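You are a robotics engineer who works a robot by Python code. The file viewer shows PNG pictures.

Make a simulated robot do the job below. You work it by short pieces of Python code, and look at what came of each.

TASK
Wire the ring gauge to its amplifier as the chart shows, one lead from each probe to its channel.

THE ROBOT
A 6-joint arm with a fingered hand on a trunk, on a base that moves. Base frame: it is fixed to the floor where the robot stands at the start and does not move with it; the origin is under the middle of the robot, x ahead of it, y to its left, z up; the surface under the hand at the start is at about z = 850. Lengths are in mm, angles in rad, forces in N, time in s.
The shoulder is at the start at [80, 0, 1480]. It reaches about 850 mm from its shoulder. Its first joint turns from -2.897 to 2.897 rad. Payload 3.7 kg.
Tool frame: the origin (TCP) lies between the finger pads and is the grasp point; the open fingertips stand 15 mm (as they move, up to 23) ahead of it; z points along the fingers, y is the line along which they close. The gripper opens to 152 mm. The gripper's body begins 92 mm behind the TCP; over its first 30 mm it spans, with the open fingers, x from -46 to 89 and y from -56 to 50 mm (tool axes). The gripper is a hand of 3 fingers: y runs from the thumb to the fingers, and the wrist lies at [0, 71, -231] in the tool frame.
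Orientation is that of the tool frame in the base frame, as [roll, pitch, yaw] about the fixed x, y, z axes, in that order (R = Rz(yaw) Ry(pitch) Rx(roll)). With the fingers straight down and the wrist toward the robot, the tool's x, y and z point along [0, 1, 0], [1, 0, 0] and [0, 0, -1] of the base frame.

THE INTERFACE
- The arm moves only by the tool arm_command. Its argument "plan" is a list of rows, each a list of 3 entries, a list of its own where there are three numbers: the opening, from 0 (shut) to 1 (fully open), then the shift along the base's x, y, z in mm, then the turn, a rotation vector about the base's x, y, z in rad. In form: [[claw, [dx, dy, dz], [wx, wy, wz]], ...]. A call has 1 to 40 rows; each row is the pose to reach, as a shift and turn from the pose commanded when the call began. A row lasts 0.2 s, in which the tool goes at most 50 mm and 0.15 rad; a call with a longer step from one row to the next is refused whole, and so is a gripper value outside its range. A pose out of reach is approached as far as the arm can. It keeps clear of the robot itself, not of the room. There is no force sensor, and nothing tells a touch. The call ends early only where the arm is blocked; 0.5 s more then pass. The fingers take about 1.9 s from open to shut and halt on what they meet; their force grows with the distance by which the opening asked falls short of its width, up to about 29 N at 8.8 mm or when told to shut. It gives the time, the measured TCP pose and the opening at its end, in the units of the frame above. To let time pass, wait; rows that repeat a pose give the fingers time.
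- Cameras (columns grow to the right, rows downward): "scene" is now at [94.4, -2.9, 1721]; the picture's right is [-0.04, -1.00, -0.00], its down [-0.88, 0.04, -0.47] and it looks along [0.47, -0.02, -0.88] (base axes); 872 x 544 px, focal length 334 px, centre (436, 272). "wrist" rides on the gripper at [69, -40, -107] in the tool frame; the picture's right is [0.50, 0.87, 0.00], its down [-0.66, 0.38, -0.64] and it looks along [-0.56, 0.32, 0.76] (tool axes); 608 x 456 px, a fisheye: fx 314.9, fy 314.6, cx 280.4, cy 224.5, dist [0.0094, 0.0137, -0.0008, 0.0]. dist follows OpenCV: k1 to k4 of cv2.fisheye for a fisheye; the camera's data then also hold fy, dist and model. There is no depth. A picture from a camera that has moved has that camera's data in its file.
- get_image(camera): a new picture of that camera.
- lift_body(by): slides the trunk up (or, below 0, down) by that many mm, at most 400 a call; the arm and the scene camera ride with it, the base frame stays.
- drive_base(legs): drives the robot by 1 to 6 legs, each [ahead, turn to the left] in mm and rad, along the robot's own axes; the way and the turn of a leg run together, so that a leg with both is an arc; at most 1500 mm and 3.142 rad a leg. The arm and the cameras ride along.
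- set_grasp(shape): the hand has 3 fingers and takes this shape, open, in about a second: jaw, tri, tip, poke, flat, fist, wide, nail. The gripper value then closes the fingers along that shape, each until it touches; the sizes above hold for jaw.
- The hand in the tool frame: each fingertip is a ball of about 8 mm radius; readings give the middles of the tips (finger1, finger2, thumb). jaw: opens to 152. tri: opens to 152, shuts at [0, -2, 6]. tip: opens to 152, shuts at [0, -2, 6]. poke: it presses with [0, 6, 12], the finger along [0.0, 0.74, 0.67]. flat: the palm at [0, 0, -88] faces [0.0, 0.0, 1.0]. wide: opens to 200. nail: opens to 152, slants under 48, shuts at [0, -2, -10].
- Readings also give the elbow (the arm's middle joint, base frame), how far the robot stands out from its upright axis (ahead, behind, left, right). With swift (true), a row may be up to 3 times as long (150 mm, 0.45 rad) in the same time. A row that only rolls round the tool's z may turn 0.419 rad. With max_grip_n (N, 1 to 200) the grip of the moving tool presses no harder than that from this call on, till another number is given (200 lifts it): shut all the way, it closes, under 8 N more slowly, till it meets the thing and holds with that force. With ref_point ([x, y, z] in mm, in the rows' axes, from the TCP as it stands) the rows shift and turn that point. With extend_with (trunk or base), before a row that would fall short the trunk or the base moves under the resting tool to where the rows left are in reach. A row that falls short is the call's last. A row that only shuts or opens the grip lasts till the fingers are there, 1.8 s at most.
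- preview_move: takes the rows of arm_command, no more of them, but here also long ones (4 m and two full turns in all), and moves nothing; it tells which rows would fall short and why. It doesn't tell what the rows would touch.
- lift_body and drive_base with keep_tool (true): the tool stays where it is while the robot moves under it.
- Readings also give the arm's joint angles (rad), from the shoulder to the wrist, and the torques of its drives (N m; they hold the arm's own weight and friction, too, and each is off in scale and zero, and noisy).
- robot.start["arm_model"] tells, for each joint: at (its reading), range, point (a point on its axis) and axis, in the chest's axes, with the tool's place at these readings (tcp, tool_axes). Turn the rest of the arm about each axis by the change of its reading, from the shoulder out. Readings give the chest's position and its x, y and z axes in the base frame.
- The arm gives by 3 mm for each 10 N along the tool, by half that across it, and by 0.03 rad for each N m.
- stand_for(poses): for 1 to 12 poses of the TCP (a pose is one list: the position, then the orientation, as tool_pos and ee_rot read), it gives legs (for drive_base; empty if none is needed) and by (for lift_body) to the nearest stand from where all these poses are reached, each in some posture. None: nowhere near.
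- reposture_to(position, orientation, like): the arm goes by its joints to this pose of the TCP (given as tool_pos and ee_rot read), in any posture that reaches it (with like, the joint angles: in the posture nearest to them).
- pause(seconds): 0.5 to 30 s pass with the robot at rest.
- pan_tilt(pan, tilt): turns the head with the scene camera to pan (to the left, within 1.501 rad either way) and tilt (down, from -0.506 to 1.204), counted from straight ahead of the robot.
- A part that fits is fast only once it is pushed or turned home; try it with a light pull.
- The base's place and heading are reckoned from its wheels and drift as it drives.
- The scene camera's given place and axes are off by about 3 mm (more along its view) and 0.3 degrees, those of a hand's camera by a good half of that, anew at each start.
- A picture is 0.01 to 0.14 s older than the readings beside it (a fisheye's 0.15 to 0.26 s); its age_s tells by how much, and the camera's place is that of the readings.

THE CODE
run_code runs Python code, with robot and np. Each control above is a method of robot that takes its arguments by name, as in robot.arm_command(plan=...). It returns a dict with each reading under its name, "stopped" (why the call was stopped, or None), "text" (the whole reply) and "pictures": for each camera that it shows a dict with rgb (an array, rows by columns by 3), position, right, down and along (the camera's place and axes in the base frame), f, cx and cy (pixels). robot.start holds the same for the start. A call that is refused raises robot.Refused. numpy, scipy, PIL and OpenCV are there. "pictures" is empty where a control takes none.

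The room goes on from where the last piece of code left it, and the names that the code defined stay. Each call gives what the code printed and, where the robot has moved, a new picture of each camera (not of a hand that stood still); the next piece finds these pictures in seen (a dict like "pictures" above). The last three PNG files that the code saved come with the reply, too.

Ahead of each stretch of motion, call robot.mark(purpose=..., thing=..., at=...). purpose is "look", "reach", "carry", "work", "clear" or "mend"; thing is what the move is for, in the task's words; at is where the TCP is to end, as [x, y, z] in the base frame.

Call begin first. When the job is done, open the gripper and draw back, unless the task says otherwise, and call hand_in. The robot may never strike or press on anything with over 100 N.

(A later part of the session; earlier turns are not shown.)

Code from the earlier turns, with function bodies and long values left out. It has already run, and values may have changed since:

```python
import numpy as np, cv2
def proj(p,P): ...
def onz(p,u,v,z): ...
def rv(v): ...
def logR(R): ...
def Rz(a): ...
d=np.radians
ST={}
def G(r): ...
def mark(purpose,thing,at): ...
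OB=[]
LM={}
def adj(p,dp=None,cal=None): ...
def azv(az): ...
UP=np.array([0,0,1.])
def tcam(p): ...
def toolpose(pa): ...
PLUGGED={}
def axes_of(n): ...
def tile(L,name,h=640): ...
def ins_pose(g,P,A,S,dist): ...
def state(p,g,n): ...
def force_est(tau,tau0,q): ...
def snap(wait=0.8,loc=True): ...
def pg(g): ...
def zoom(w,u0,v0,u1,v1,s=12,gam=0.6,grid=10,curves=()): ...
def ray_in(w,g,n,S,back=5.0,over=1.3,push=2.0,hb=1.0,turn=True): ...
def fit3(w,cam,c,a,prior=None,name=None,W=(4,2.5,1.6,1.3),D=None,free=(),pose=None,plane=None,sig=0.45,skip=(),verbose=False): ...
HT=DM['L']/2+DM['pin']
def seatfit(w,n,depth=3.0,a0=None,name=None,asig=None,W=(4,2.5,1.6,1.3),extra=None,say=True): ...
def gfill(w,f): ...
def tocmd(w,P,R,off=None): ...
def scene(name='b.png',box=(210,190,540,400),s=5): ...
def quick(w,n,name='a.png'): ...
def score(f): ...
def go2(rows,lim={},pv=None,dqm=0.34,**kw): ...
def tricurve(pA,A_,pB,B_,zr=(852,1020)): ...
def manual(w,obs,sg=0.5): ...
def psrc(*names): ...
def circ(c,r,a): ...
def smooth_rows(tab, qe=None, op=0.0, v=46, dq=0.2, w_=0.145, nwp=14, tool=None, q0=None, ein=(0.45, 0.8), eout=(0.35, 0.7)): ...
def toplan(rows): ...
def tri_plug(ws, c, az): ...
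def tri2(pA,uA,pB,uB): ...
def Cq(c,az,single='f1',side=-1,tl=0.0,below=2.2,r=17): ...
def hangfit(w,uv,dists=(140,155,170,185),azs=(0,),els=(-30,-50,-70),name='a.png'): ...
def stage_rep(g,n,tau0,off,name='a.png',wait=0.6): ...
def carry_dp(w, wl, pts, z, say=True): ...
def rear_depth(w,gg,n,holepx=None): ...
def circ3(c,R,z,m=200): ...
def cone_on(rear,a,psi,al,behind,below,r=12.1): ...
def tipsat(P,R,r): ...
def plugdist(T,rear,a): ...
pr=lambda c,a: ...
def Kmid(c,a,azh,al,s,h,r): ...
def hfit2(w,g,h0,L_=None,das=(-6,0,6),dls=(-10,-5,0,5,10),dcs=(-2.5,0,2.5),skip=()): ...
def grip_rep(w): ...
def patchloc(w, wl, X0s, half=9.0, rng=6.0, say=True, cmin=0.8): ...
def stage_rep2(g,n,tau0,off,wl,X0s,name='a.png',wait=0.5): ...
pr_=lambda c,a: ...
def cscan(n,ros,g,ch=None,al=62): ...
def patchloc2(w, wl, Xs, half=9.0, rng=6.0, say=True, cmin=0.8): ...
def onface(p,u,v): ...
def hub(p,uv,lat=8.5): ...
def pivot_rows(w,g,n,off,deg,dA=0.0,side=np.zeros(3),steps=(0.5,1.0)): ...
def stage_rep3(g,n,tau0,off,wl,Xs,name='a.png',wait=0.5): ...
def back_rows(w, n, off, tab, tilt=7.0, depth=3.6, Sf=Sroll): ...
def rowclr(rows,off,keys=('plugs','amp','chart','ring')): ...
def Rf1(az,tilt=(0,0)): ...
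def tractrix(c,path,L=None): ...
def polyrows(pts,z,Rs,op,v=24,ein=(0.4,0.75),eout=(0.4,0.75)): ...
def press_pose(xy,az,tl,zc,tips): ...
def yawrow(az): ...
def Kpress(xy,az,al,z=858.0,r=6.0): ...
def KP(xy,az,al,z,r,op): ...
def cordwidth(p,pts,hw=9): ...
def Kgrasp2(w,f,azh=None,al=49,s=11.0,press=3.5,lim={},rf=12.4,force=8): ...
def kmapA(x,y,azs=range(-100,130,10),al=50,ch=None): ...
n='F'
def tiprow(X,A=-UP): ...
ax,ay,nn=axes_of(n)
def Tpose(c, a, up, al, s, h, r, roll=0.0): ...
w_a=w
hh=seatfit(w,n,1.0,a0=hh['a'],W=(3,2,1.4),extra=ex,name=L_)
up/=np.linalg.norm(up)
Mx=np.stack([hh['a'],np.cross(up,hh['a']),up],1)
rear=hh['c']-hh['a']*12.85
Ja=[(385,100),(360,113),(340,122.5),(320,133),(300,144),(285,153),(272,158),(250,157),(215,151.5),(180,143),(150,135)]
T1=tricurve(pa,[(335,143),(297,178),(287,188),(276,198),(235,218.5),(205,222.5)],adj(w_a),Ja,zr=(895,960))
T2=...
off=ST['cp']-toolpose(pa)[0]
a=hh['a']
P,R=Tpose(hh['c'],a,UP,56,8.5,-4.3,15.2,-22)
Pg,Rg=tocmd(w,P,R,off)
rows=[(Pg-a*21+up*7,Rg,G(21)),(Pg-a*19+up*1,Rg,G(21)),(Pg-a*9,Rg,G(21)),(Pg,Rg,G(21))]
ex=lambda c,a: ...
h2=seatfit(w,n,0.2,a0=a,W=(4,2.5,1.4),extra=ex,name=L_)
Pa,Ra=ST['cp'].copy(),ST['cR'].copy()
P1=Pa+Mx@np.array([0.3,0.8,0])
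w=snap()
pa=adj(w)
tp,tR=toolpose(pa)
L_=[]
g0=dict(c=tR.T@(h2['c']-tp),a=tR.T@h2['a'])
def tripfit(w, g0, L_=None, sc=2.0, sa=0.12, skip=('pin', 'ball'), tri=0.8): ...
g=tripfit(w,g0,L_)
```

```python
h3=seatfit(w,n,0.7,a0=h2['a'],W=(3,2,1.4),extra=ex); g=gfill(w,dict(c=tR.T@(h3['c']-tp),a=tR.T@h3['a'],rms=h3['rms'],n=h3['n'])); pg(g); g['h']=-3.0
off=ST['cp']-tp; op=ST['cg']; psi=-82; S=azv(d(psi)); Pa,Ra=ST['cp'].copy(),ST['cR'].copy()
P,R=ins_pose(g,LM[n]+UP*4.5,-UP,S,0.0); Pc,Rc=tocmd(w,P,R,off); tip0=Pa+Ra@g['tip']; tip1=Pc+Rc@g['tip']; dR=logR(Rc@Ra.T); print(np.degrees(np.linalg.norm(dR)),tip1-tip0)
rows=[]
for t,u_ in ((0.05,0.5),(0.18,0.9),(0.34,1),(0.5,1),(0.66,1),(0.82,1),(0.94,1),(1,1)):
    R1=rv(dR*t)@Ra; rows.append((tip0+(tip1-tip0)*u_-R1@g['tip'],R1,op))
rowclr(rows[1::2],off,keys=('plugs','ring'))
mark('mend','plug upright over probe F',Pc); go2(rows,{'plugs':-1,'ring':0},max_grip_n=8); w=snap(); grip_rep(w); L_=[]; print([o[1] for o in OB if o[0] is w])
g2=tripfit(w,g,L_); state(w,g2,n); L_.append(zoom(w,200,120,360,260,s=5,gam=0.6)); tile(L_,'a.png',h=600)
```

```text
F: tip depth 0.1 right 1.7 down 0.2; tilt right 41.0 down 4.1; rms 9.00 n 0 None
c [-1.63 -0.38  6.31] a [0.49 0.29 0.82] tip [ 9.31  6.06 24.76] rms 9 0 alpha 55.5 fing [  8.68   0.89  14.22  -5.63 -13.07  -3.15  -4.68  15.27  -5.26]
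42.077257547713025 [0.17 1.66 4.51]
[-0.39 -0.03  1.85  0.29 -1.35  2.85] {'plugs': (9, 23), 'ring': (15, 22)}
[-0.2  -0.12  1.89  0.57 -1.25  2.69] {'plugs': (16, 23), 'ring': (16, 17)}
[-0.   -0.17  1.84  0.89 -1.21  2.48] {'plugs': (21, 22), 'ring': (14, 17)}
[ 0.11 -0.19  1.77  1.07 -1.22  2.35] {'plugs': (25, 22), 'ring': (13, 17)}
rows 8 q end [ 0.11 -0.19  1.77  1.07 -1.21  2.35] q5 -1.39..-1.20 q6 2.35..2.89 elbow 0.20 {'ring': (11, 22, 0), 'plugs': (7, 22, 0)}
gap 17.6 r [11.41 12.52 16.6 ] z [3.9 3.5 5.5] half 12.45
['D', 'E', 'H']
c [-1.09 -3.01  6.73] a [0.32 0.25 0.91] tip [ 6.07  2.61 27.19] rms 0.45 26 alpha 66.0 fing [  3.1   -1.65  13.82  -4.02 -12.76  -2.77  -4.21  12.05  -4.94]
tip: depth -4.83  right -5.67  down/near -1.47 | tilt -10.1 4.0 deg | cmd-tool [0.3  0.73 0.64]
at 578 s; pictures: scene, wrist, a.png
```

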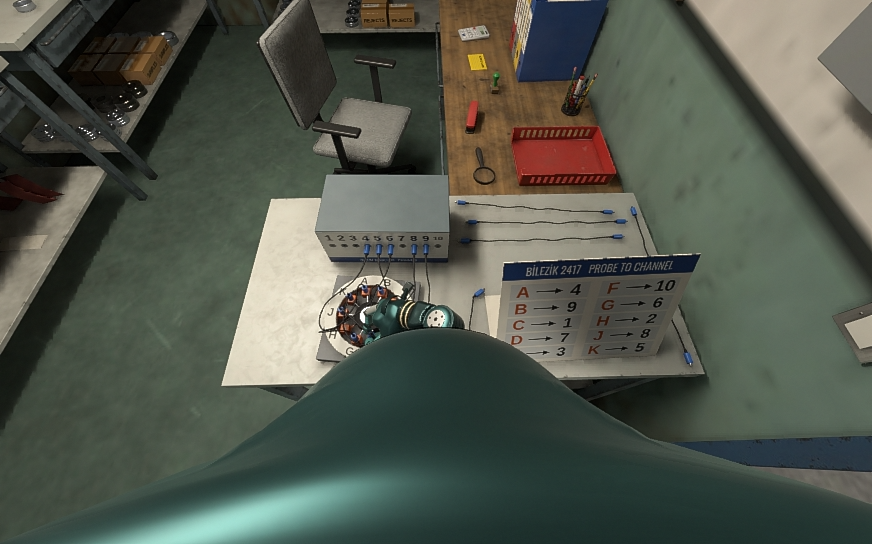

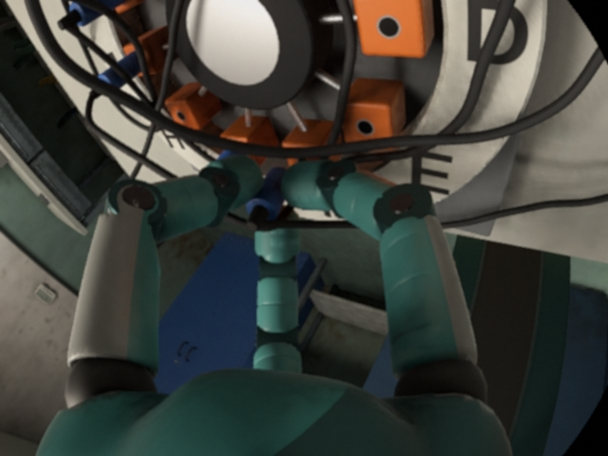

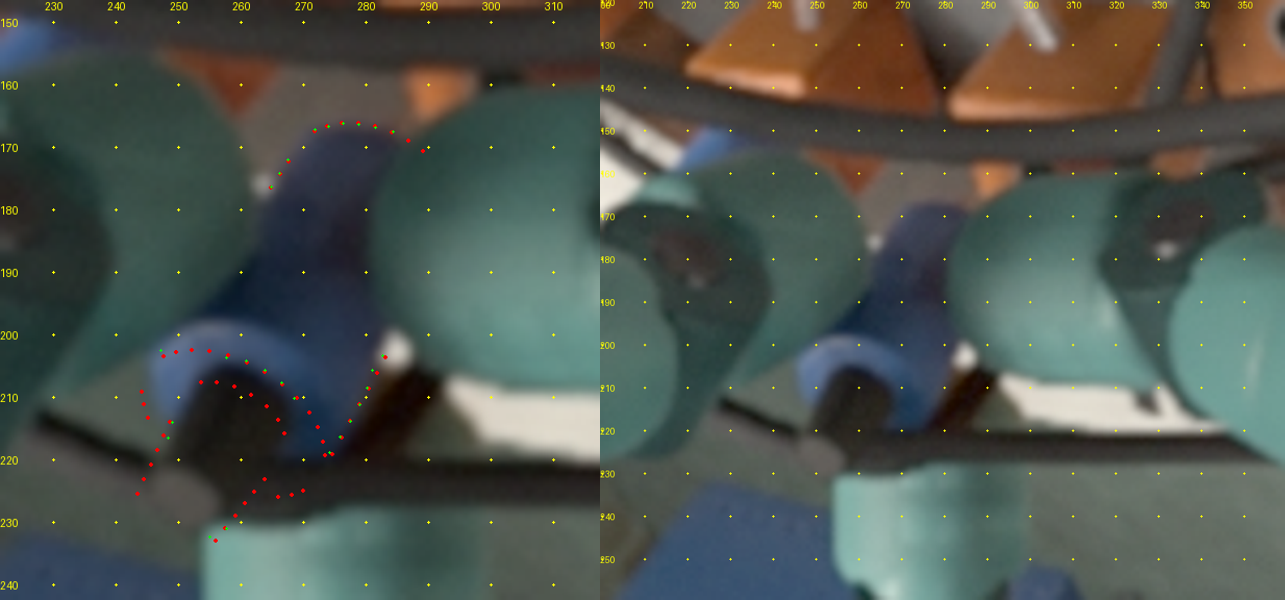

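```python
def tripfit2(w,g0,L_=None,als=(0,6,12),dls=(-5,0,5),dcs=(-3,0,3),dist=(13.6,13.6,13.6),sd=(1.5,2.5,1.0),skip=('pin','ball')):
    o=[]; l=np.cross(g0['up'],g0['a'])
    def pr(c,a):
        e=w['tips']-c; e=e-np.outer(e@a,a); return np.r_[(np.linalg.norm(e,axis=1)-np.array(dist))/np.array(sd),(c-g0['c'])/5.0]
    for da in als:
        for dl in dls:
            for dc in dcs:
                a0=g0['a']-g0['up']*np.tan(d(da))+l*np.tan(d(dl)); a0/=np.linalg.norm(a0); o.append(fit3(w,tcam(w),g0['c']+a0*dc,a0,prior=pr,W=(4,2.5,1.5),skip=skip))
    o.sort(key=score,reverse=True); print('scores',[(round(score(x),1),round(float(np.degrees(np.arcsin(x['a'][2]))))) for x in o[:6]])
    gg=gfill(w,fit3(w,tcam(w),o[0]['c'],o[0]['a'],prior=pr,W=(2,1.4),skip=skip,name=L_)); gg['h']=float(gg['fingers'][1:,2].mean()); pg(gg); print(gg.get('sd')); return gg
L_=[]; g3=tripfit2(w,g2,L_,als=(-6,0,6,12)); state(w,g3,n); tile(L_,'a.png',h=600)
```

```text
scores [(37.1, 70), (37.0, 70), (36.8, 70), (36.8, 70), (36.8, 70), (36.8, 70)]
c [-1.12 -2.69  8.1 ] a [0.22 0.26 0.94] tip [ 3.71  3.08 29.2 ] rms 0.28 39 alpha 70.4 fing [  0.56  -1.48  14.35  -4.37 -12.8   -2.88  -5.8   11.97  -4.93]
[1.5 1.1]
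tip: depth -4.18  right -8.05  down/near 0.44 | tilt -14.7 8.0 deg | cmd-tool [0.3  0.73 0.64]
at 578 s; pictures: a.png
```

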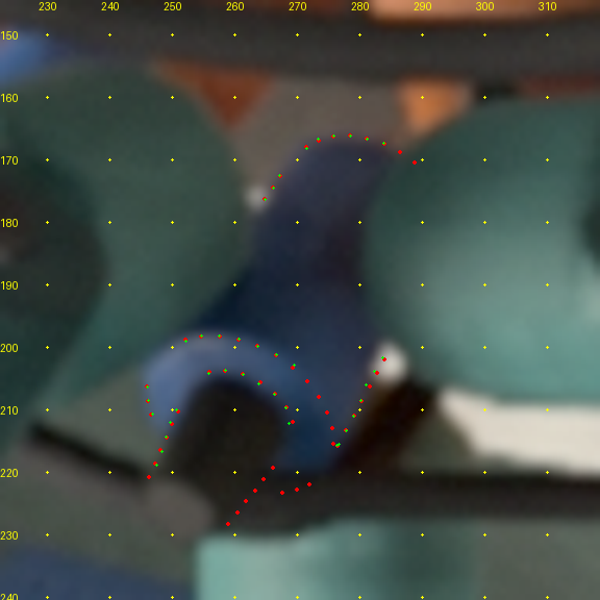

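```python
g=g3; pa=adj(w); tp,tR=toolpose(pa); off=ST['cp']-tp; op=ST['cg']; u=azv(d(216)); Pa,Ra=ST['cp'].copy(),ST['cR'].copy()
def tiprow(X,A=-UP):
    P,R=ins_pose(g,X,A,S,0.0); return (*tocmd(w,P,R,off),op)
r0=tiprow(LM[n]+UP*4); dR=logR(r0[1]@Ra.T); tip0=Pa+Ra@g['tip']; tip1=r0[0]+r0[1]@g['tip']; rows=[]
for t in (0.25,0.65,1.0):
    R1=rv(dR*t)@Ra; rows.append((tip0+(tip1-tip0)*t-R1@g['tip'],R1,op))
rows+=[tiprow(LM[n]+UP*1.1+u*1.0),tiprow(LM[n]+UP*0.9+u*7),tiprow(LM[n]+UP*0.9+u*14),tiprow(LM[n]+UP*0.5+u*19),tiprow(LM[n]+UP*0.5+u*20),tiprow(LM[n]+UP*6+u*15),tiprow(LM[n]+UP*12+u*5),tiprow(LM[n]+UP*13+u*2)]
mark('work',"sweep K's cord off probe F",rows[-1][0]); go2(rows,{'ring':-4},pv=False,max_grip_n=8)
w=snap(); pa=adj(w); print([o[1] for o in OB if o[0] is w]); L_=[]; g2=tripfit2(w,g,L_,als=(0,5),dls=(0,),dcs=(-1.5,1.5)); state(w,g2,n)
L_.append(zoom(w,240,100,360,200,s=6,gam=0.6,curves=[(proj(pa,circ(LM[n]+UP*2,8.9,UP)),(0,255,0))])); tile(L_,'a.png',h=600)
```

```text
rows 11 q end [-0.11 -0.29  2.01  0.74 -1.05  2.48] q5 -1.17..-1.01 q6 2.37..2.48 elbow 0.04 {'ring': (14, 17, 6), 'plugs': (24, 22, 0)}
['F']
scores [(30.2, 70), (29.4, 70), (16.9, 67), (12.2, 71)]
c [-1.44 -2.74  9.96] a [0.17 0.29 0.94] tip [ 2.36  3.85 31.02] rms 0.44 34 alpha 70.2 fing [ -0.9   -1.07  13.87  -3.8  -12.51  -0.84  -8.04  11.48  -4.18]
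[1.7 1.4]
tip: depth -9.71  right 0.82  down/near 4.79 | tilt -0.3 3.3 deg | cmd-tool [2.11 1.34 2.26]
at 581 s; pictures: scene, wrist, a.png
```

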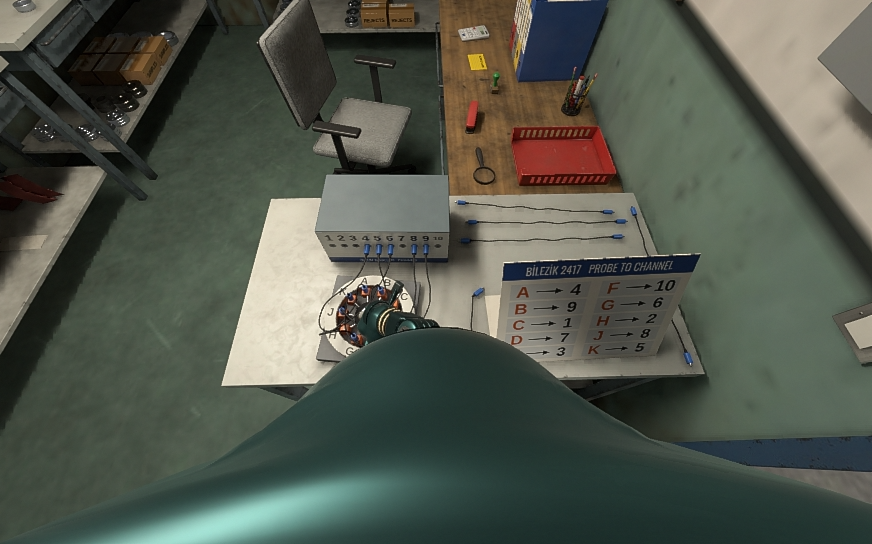

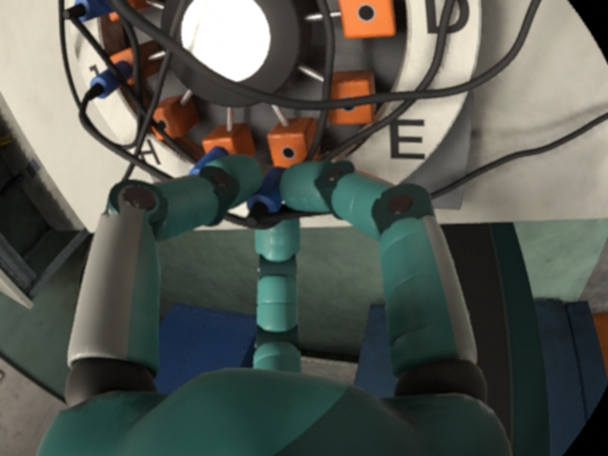

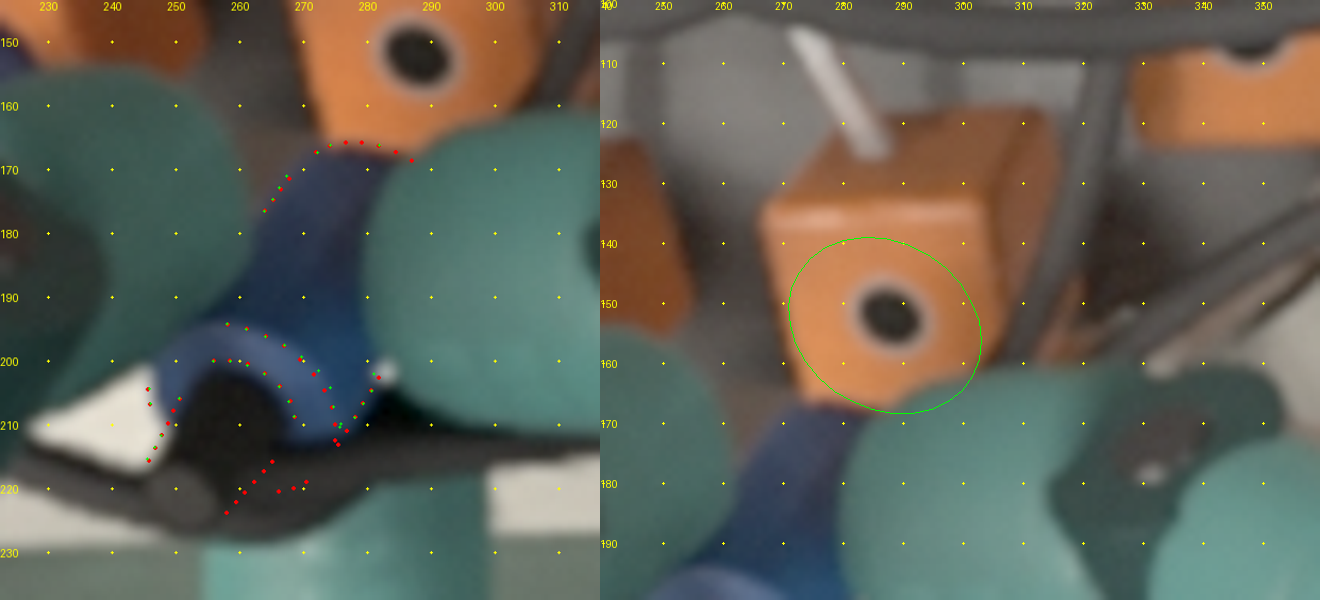

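```python
manual(w,{'F':(287.8,152.2),'D':(366.3,12.6)}); L_=[]; g3=tripfit2(w,g2,L_,als=(-4,0,4,8),dls=(-4,0,4),dcs=(-2,0,2)); state(w,g3,n); tile(L_,'b.png',h=500)
wlF3=w; XF=[(onz(adj(w),408,140,894),UP),(onz(adj(w),366,13,896.3),UP),(onz(adj(w),447,15,894),UP),(onz(adj(w),285,135,896.3),UP)]
rows=ray_in(w,g3,n,S,back=3.0,over=0.6,push=3.0); tau0=ST['r']['joint torques']; off=ST['cp']-toolpose(adj(w))[0]
mark('work','plug into probe F',rows[-1][0]); go2(rows,{'ring':-7,'plugs':0},pv=False,max_grip_n=10)
def stage_rep4(g,n,tau0,off,wl,Xs,name='a.png',wait=0.5):
    w=snap(wait=wait); patchloc2(w,wl,Xs,say=False)
    tp,tR=toolpose(adj(w)); L_=[]; ax,ay,nn=axes_of(n); M=np.stack([-nn,ax,ay],1)
    print('dp',w.get('dp',[0])[:3],'force',force_est(ST['r']['joint torques'],tau0,ST['q'])@M,'lag',(ST['cp']-tp-off)@M); grip_rep(w)
    print('fingers from hole',((w['tips']@tR.T+tp-LM[n])@M).ravel())
    gg=tripfit2(w,g,L_,als=(-4,0,4),dls=(-3,3),dcs=(-3,-1,1)); print('slip %.1f'%((gg['c']-g['c'])@g['a'])); state(w,gg,n)
    m=proj(adj(w),LM[n]); L_.append(zoom(w,m[0]-40,m[1]-40,m[0]+40,m[1]+40,s=6,gam=0.45,curves=[(proj(adj(w),circ(LM[n],r_,nn)),(0,255,0)) for r_ in (3,6.85)])); tile(L_,name,h=480)
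    return w,gg
w,g4=stage_rep4(g3,n,tau0,off,wlF3,XF)
```

```text
loc ['F', 'D'] [ 0.41 -2.08  0.08] [-0.9 -0.4  0.7] res [0.27 0.42]
scores [(32.2, 70), (31.2, 70), (31.1, 70), (30.4, 70), (30.2, 70), (30.2, 70)]
c [-1.56 -2.68 10.17] a [0.17 0.29 0.94] tip [ 2.28  3.91 31.23] rms 0.44 34 alpha 70.1 fing [ -1.08  -0.98  14.    -4.02 -12.43  -0.71  -8.24  11.56  -4.04]
[1.7 1.4]
tip: depth -10.02  right 1.02  down/near 4.56 | tilt -0.3 3.3 deg | cmd-tool [1.79 1.64 1.76]
ray [-0.38  0.44 -0.82] turn [-0.3 -3.3 -0.1]
rows 6 q end [-0.13 -0.32  1.96  0.77 -0.94  2.39] q5 -0.97..-0.94 q6 2.39..2.41 elbow 0.06 {'ring': (12, 17, 5), 'plugs': (24, 23, 4)}
dp [-0.86 -1.18 -0.28] force [1.07 1.42 0.82] lag [ 1.45 -0.16  0.12]
gap 15.5 r [10.33 11.29 16.6 ] z [4.8 4.6 5.5] half 12.29
fingers from hole [-19.86  13.89  -0.84 -22.88   0.92  12.53 -27.02  -5.7  -10.78]
scores [(29.1, 71), (29.1, 71), (29.0, 71), (29.0, 71), (29.0, 71), (29.0, 71)]
c [-1.3  -2.72  9.16] a [0.15 0.29 0.95] tip [ 2.15  3.72 30.34] rms 0.43 36 alpha 71.0 fing [ -0.42  -1.04  13.5   -3.04 -12.45  -1.3   -7.27  11.54  -4.63]
[1.6 1.4]
slip -0.9
tip: depth 2.67  right -0.09  down/near 0.27 | tilt -1.2 0.5 deg | cmd-tool [1.68 1.8  0.31]
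at 582 s; pictures: scene, wrist, b.png, a.png
```

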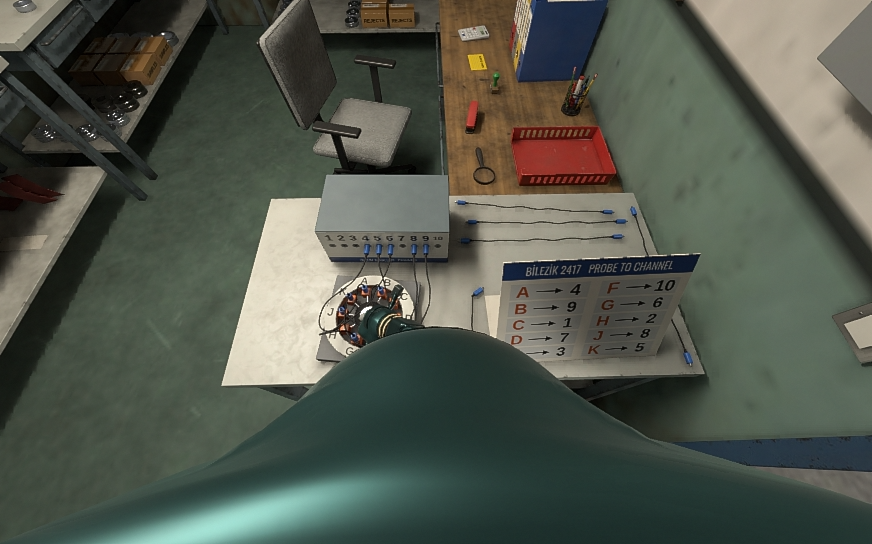

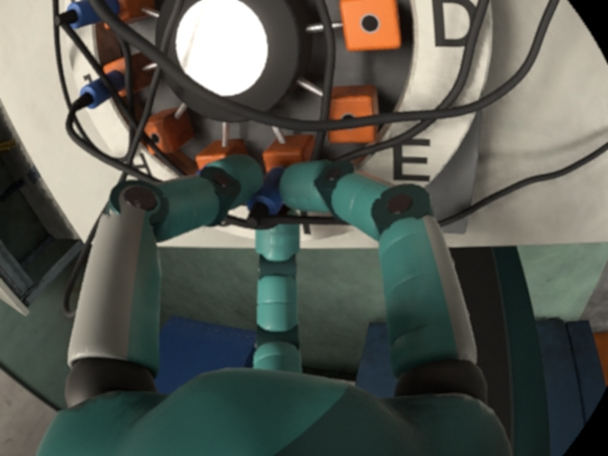

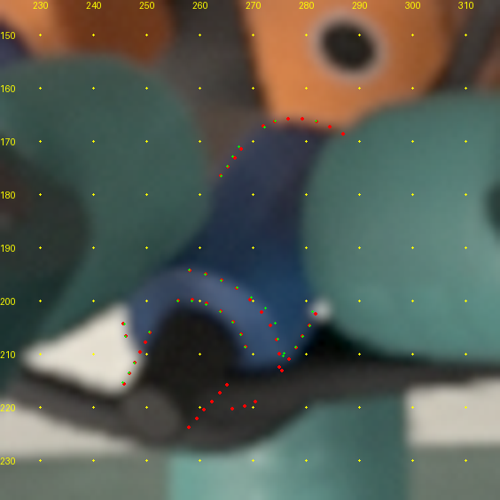

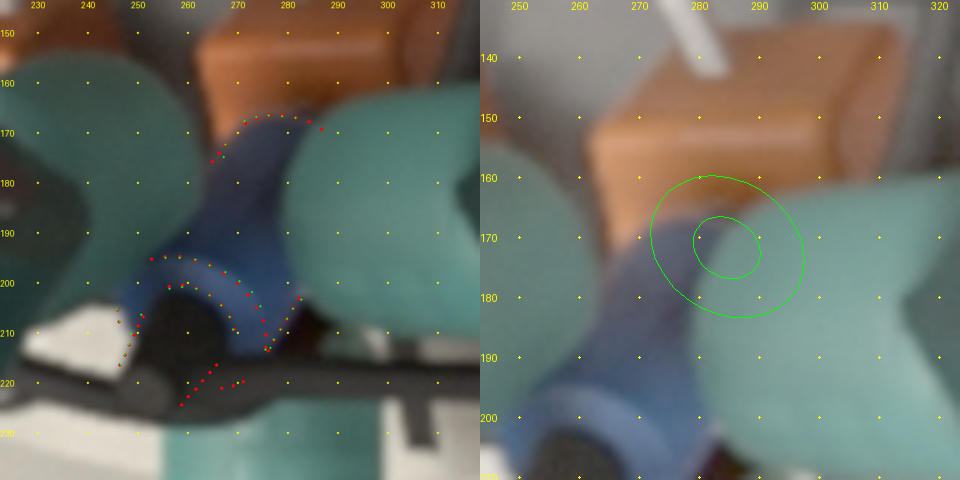

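```python
Pa,Ra=ST['cp'].copy(),ST['cR'].copy(); comp=-azv(np.arctan2(*(LM[n]-ST['chest']-[80,0,0])[1::-1]))*0.14
rows=[(Pa-UP*x+comp*x*0.7,Ra,op) for x in (2.5,5.5,8.5)]
go2(rows,{'ring':-7,'plugs':0},max_grip_n=12); w,g5=stage_rep4(g4,n,tau0,off,wlF3,XF)
```

```text
rows 3 q end [-0.13 -0.32  1.93  0.79 -0.91  2.36] q5 -0.93..-0.91 q6 2.36..2.38 elbow 0.06 {'gauge': (28, 17, 2), 'ring': (4, 17, 2), 'plugs': (22, 23, 1)}
dp [-0.21 -1.53  0.48] force [8.5  1.46 1.47] lag [4.8  0.05 0.56]
gap 15.9 r [ 9.24 11.01 16.3 ] z [3.5 3.5 5.8] half 11.89
fingers from hole [-16.07  13.58   0.72 -19.06   0.75  12.4  -21.54  -5.24 -10.48]
scores [(28.3, 72), (28.2, 72), (28.1, 72), (28.0, 72), (27.9, 72), (27.8, 72)]
c [-1.73 -2.95  8.39] a [0.13 0.28 0.95] tip [ 1.22  3.36 29.67] rms 0.47 39 alpha 71.9 fing [ -1.19  -2.15  13.07  -3.39 -11.84  -1.46  -5.97  11.65  -4.16]
[1.8 1.8]
slip -0.9
tip: depth 6.88  right -0.73  down/near 0.90 | tilt -2.6 0.9 deg | cmd-tool [ 1.23  1.59 -3.05]
at 583 s; pictures: scene, wrist, a.png
```

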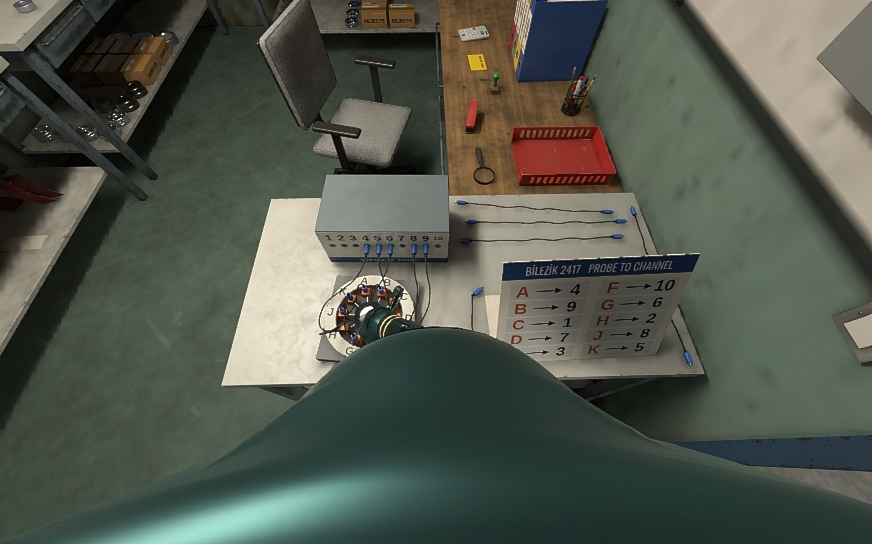

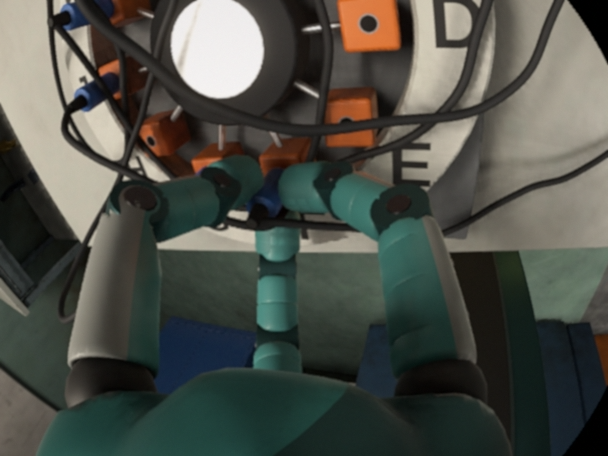

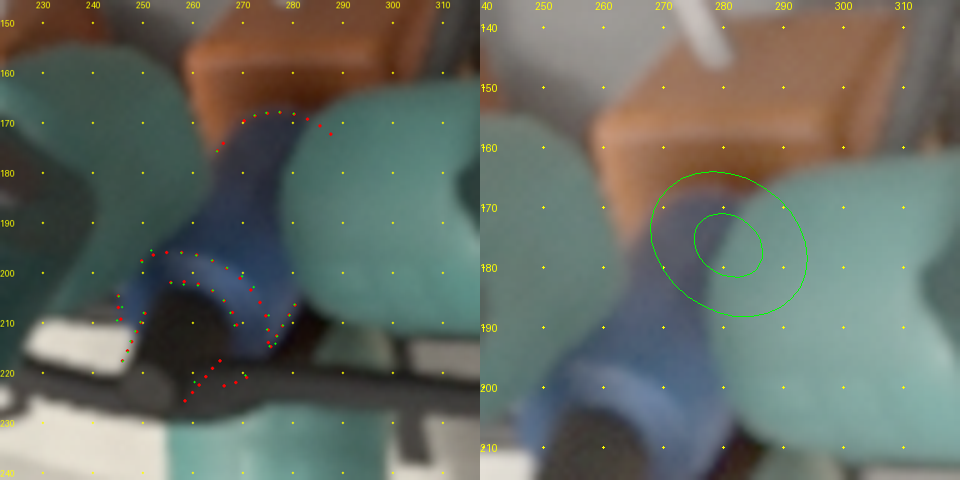

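```python
Pa,Ra=ST['cp'].copy(),ST['cR'].copy()
rows=[(Pa-UP*x+comp*x*0.5,Ra,op) for x in (2.5,5.5,8.0)]
go2(rows,{'ring':-9,'plugs':0},max_grip_n=14); w,g6=stage_rep4(g5,n,tau0,off,wlF3,XF)
```

```text
rows 3 q end [-0.13 -0.32  1.89  0.81 -0.89  2.33] q5 -0.90..-0.89 q6 2.33..2.35 elbow 0.06 {'gauge': (20, 17, 2), 'ring': (-4, 17, 2), 'plugs': (22, 23, 0)}
dp [-0.58 -1.37  0.28] force [14.52  4.08  0.98] lag [8.44 0.55 1.21]
gap 16.4 r [ 9.24  9.81 16.3 ] z [3.5 2.9 5.8] half 11.55
fingers from hole [-11.67  13.3    0.59 -15.14   1.37  11.3  -17.25  -5.46 -10.66]
scores [(27.3, 71), (27.1, 71), (27.0, 71), (27.0, 71), (27.0, 71), (26.9, 71)]
c [-2.03 -2.74  8.65] a [0.15 0.29 0.95] tip [ 1.22  3.72 29.85] rms 0.44 38 alpha 71.2 fing [ -1.26  -1.82  13.31  -4.18 -10.76  -0.14  -6.28  11.93  -3.88]
[1.7 2. ]
slip 0.3
tip: depth 11.48  right -0.98  down/near 0.93 | tilt -2.1 0.6 deg | cmd-tool [ 0.59  1.09 -6.68]
at 584 s; pictures: scene, wrist, a.png
```

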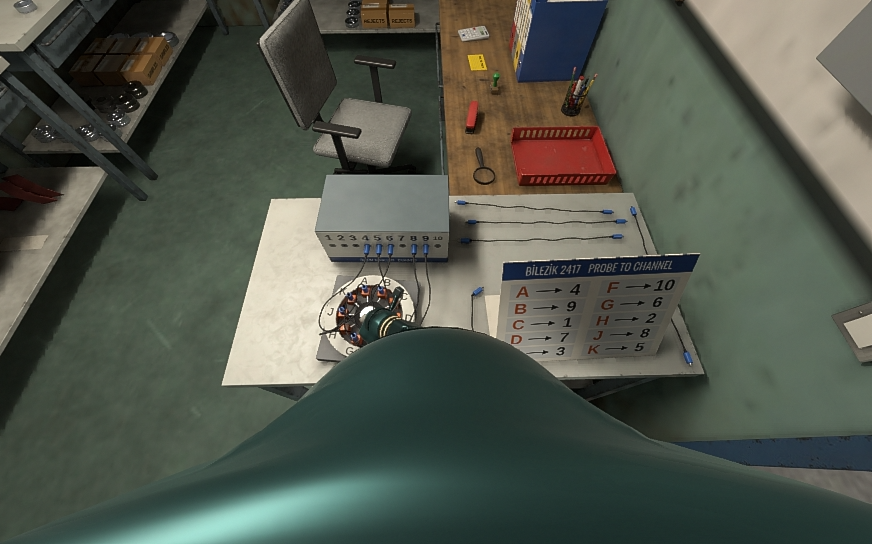

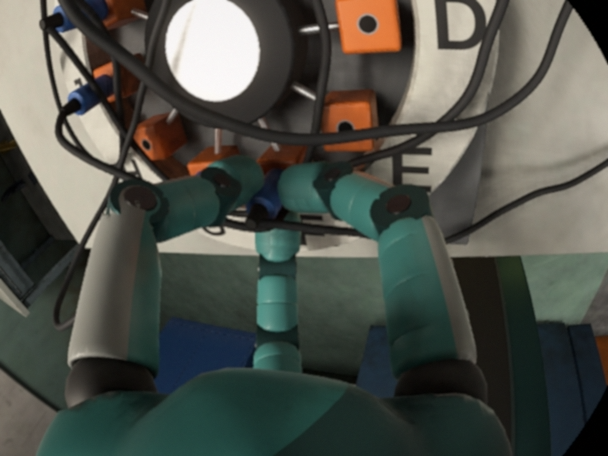

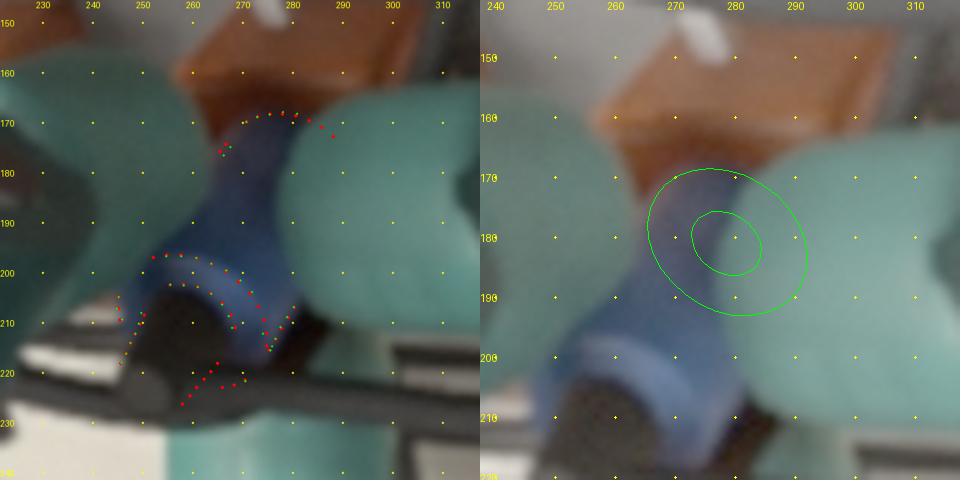

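```python
Pa,Ra=ST['cp'].copy(),ST['cR'].copy(); z=Ra[:,2]; P1=Pa+UP*7.5-comp*7
rows=[(Pa-UP*2.5,Ra,op),(Pa+UP*4.5-comp*4,Ra,op),(P1,Ra,G(21)),(P1+UP*8-z*2,Ra,G(21)),(P1+UP*16-z*10+[3,-2,0],Rz(0.05)@Ra,G(22)),(P1+UP*22-z*22+[8,-6,0],Rz(0.14)@Ra,G(22))]
mark('clear','plug in probe F',rows[-1][0]); go2(rows,{'ring':-9,'plugs':0},max_grip_n=14)
w=snap(); patchloc2(w,wlF3,XF); hq=quick(w,n); s_=scene('b.png',box=(300,220,520,380),s=6)
```

```text
rows 6 q end [-0.01 -0.25  2.04  0.85 -1.22  2.3 ] q5 -1.22..-0.88 q6 2.30..2.39 elbow 0.06 {'gauge': (17, 17, 0), 'ring': (-7, 17, 0), 'plugs': (19, 22, 2)}
[408.2 159.9 894. ] corr 0.92 [0.5  0.75]
[470.2 164.7 896.3] corr 0.46 [5.75 0.75]
[463.  132.2 894. ] corr 0.43 [0.75 0.5 ]
[422.3 220.3 896.3] corr 0.78 [0.75 2.  ]
loc ['D', '_0'] [-0.57 -1.05 -0.2 ] [-1.1  0.7 -0.6] res [0.17 0.78]
F: tip depth 9.2 right -0.1 down -0.1; tilt right -2.6 down -0.6; rms 0.30 n 63 [0.9 0.8]
at 586 s; pictures: scene, wrist, a.png, b.png
```

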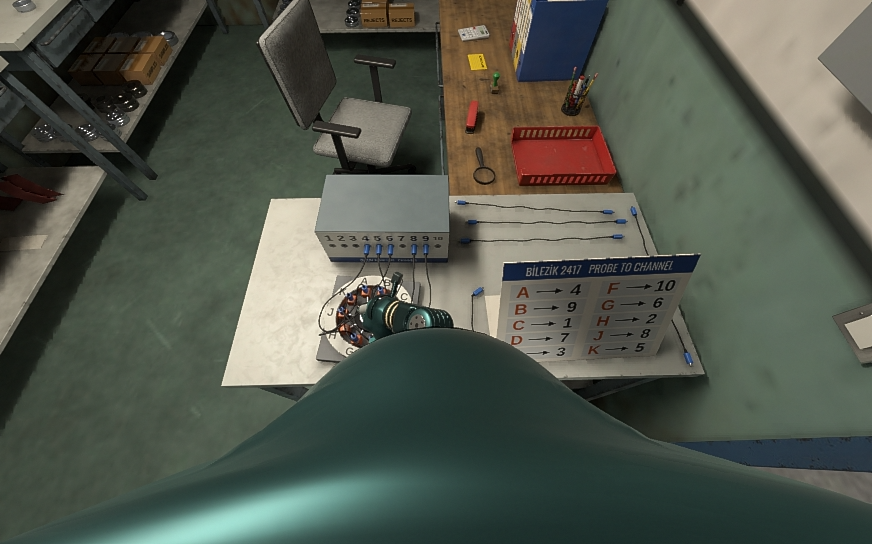

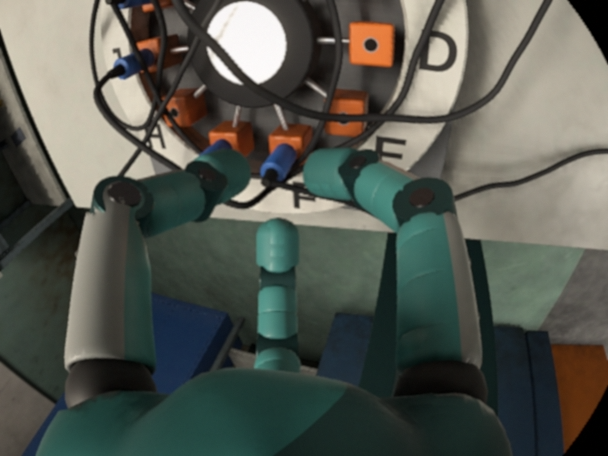

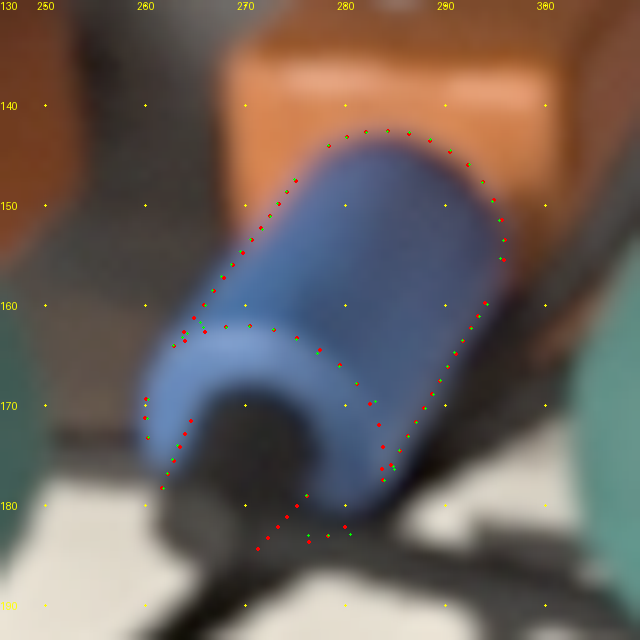

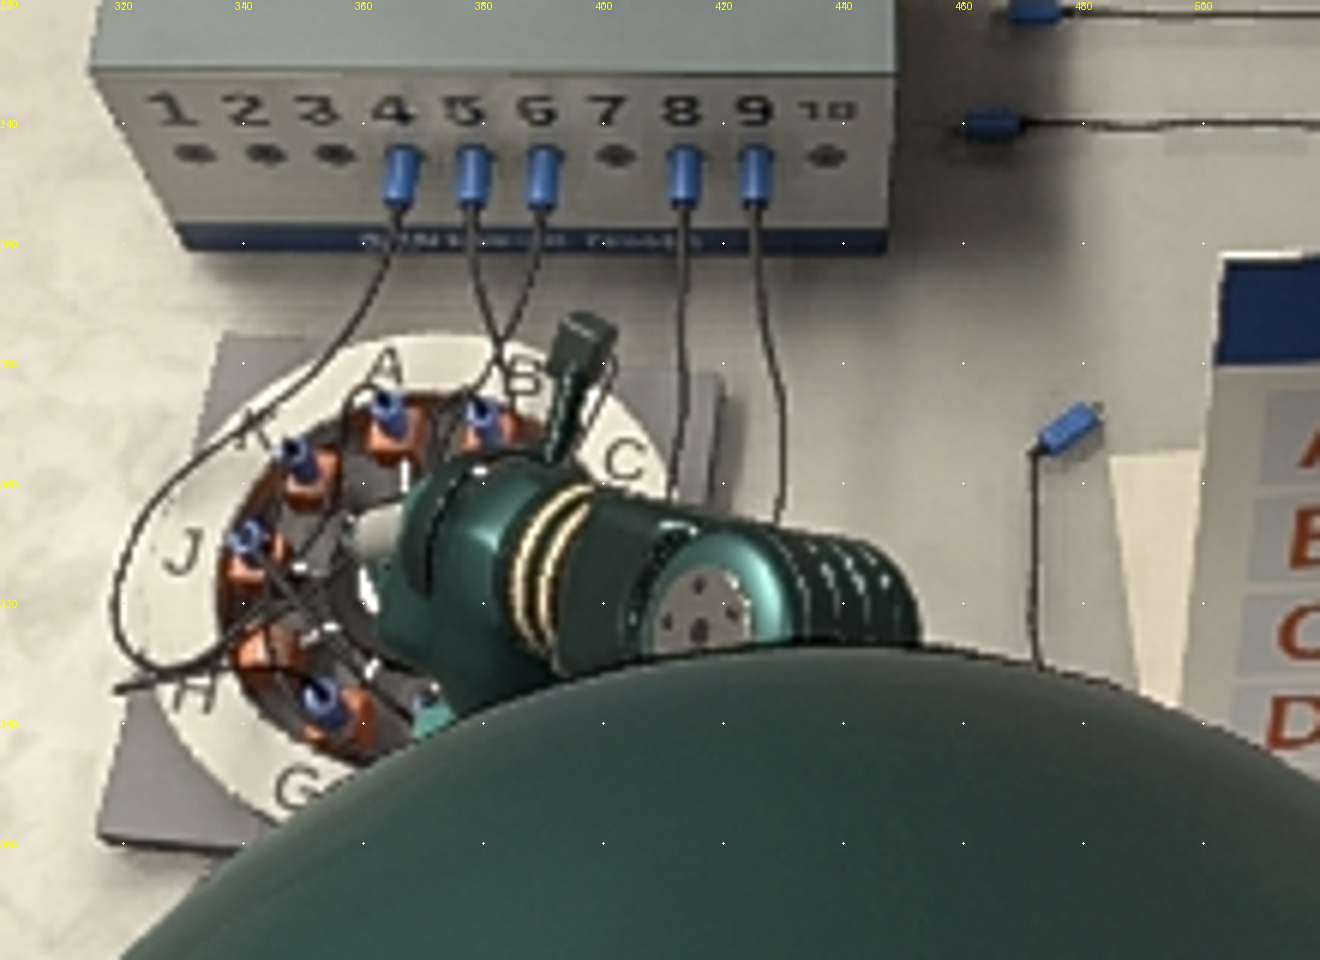

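```python
PLUGGED['F']=(LM['F'].copy(),UP.copy())
print(PLUGGED.keys())
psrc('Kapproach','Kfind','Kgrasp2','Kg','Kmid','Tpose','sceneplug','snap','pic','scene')
```

```text
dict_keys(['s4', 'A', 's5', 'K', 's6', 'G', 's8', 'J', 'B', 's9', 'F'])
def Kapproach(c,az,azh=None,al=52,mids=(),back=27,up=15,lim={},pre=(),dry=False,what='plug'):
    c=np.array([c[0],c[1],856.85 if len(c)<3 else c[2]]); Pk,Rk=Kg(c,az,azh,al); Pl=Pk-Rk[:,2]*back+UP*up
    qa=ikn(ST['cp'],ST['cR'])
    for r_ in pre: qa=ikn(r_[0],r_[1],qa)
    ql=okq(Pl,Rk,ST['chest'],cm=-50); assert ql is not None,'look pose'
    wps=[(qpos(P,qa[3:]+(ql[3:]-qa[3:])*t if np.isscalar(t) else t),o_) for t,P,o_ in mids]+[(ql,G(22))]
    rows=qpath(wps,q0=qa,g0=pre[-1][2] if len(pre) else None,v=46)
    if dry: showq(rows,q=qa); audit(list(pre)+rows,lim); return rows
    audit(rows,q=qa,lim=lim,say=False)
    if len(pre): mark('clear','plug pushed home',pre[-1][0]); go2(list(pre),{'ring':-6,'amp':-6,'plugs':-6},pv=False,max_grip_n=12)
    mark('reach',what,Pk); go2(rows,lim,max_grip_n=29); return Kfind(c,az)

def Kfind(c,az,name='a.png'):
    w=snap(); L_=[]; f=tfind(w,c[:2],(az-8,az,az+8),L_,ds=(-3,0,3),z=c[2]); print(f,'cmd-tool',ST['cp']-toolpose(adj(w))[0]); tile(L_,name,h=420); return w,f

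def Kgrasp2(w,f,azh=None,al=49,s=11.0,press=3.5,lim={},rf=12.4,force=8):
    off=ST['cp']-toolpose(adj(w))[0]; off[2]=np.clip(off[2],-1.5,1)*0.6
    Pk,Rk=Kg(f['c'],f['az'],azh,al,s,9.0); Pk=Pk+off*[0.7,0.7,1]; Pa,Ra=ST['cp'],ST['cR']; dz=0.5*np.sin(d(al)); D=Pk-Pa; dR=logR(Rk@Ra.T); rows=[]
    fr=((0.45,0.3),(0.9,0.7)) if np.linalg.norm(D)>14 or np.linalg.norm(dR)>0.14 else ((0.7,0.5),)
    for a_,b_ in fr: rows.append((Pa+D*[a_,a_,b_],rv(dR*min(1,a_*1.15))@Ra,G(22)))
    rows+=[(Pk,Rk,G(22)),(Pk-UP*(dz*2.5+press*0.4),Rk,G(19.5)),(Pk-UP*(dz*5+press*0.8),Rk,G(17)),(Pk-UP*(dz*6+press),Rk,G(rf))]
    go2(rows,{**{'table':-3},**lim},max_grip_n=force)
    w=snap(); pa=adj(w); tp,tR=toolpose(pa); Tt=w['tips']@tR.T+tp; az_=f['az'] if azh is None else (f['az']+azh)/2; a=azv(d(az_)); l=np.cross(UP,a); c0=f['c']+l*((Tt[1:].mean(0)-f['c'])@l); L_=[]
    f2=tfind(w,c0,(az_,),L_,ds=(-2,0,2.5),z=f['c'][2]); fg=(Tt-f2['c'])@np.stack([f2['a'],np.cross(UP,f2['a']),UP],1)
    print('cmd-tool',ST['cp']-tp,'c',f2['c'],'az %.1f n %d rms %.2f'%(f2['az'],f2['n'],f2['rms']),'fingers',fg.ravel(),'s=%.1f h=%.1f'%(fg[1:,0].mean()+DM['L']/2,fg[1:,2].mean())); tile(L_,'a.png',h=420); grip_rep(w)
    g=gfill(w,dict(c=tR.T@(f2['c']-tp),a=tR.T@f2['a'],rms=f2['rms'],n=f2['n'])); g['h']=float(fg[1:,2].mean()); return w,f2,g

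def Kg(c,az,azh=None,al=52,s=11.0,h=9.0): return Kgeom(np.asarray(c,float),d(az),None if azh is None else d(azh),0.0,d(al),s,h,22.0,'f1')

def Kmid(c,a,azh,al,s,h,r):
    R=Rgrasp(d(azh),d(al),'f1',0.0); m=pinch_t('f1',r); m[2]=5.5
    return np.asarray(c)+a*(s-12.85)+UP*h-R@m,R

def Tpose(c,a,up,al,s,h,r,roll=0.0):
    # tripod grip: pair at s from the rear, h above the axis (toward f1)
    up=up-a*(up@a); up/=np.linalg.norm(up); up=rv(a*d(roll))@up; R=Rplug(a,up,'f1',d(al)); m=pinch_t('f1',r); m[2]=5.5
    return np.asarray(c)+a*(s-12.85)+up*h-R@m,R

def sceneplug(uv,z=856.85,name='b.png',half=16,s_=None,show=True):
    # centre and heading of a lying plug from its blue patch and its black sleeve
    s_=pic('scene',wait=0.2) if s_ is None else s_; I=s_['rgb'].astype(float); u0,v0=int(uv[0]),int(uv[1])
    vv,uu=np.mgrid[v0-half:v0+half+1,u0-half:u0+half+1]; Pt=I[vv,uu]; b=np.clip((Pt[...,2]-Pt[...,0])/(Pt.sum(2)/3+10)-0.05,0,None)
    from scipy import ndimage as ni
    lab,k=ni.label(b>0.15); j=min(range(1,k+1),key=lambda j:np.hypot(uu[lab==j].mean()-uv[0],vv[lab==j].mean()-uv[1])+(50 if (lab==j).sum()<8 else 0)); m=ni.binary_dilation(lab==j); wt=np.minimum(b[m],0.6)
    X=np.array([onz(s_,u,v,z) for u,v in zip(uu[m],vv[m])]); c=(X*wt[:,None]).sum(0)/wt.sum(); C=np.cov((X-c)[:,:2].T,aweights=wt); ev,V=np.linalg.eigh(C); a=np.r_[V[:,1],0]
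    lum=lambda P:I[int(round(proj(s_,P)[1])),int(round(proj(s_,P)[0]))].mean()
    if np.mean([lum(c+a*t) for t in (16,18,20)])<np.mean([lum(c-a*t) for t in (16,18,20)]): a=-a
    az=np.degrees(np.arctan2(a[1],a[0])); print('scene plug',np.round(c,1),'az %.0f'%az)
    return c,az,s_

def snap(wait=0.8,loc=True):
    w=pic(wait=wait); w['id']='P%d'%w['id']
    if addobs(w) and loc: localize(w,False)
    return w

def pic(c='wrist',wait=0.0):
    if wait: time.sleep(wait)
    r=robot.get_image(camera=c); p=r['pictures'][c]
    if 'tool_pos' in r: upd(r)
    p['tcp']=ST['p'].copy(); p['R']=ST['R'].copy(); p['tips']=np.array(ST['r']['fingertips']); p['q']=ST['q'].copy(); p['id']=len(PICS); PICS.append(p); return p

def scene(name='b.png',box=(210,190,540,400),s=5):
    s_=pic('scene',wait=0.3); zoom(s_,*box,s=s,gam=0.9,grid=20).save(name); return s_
at 586 s; pictures: none, as the robot has not moved
```

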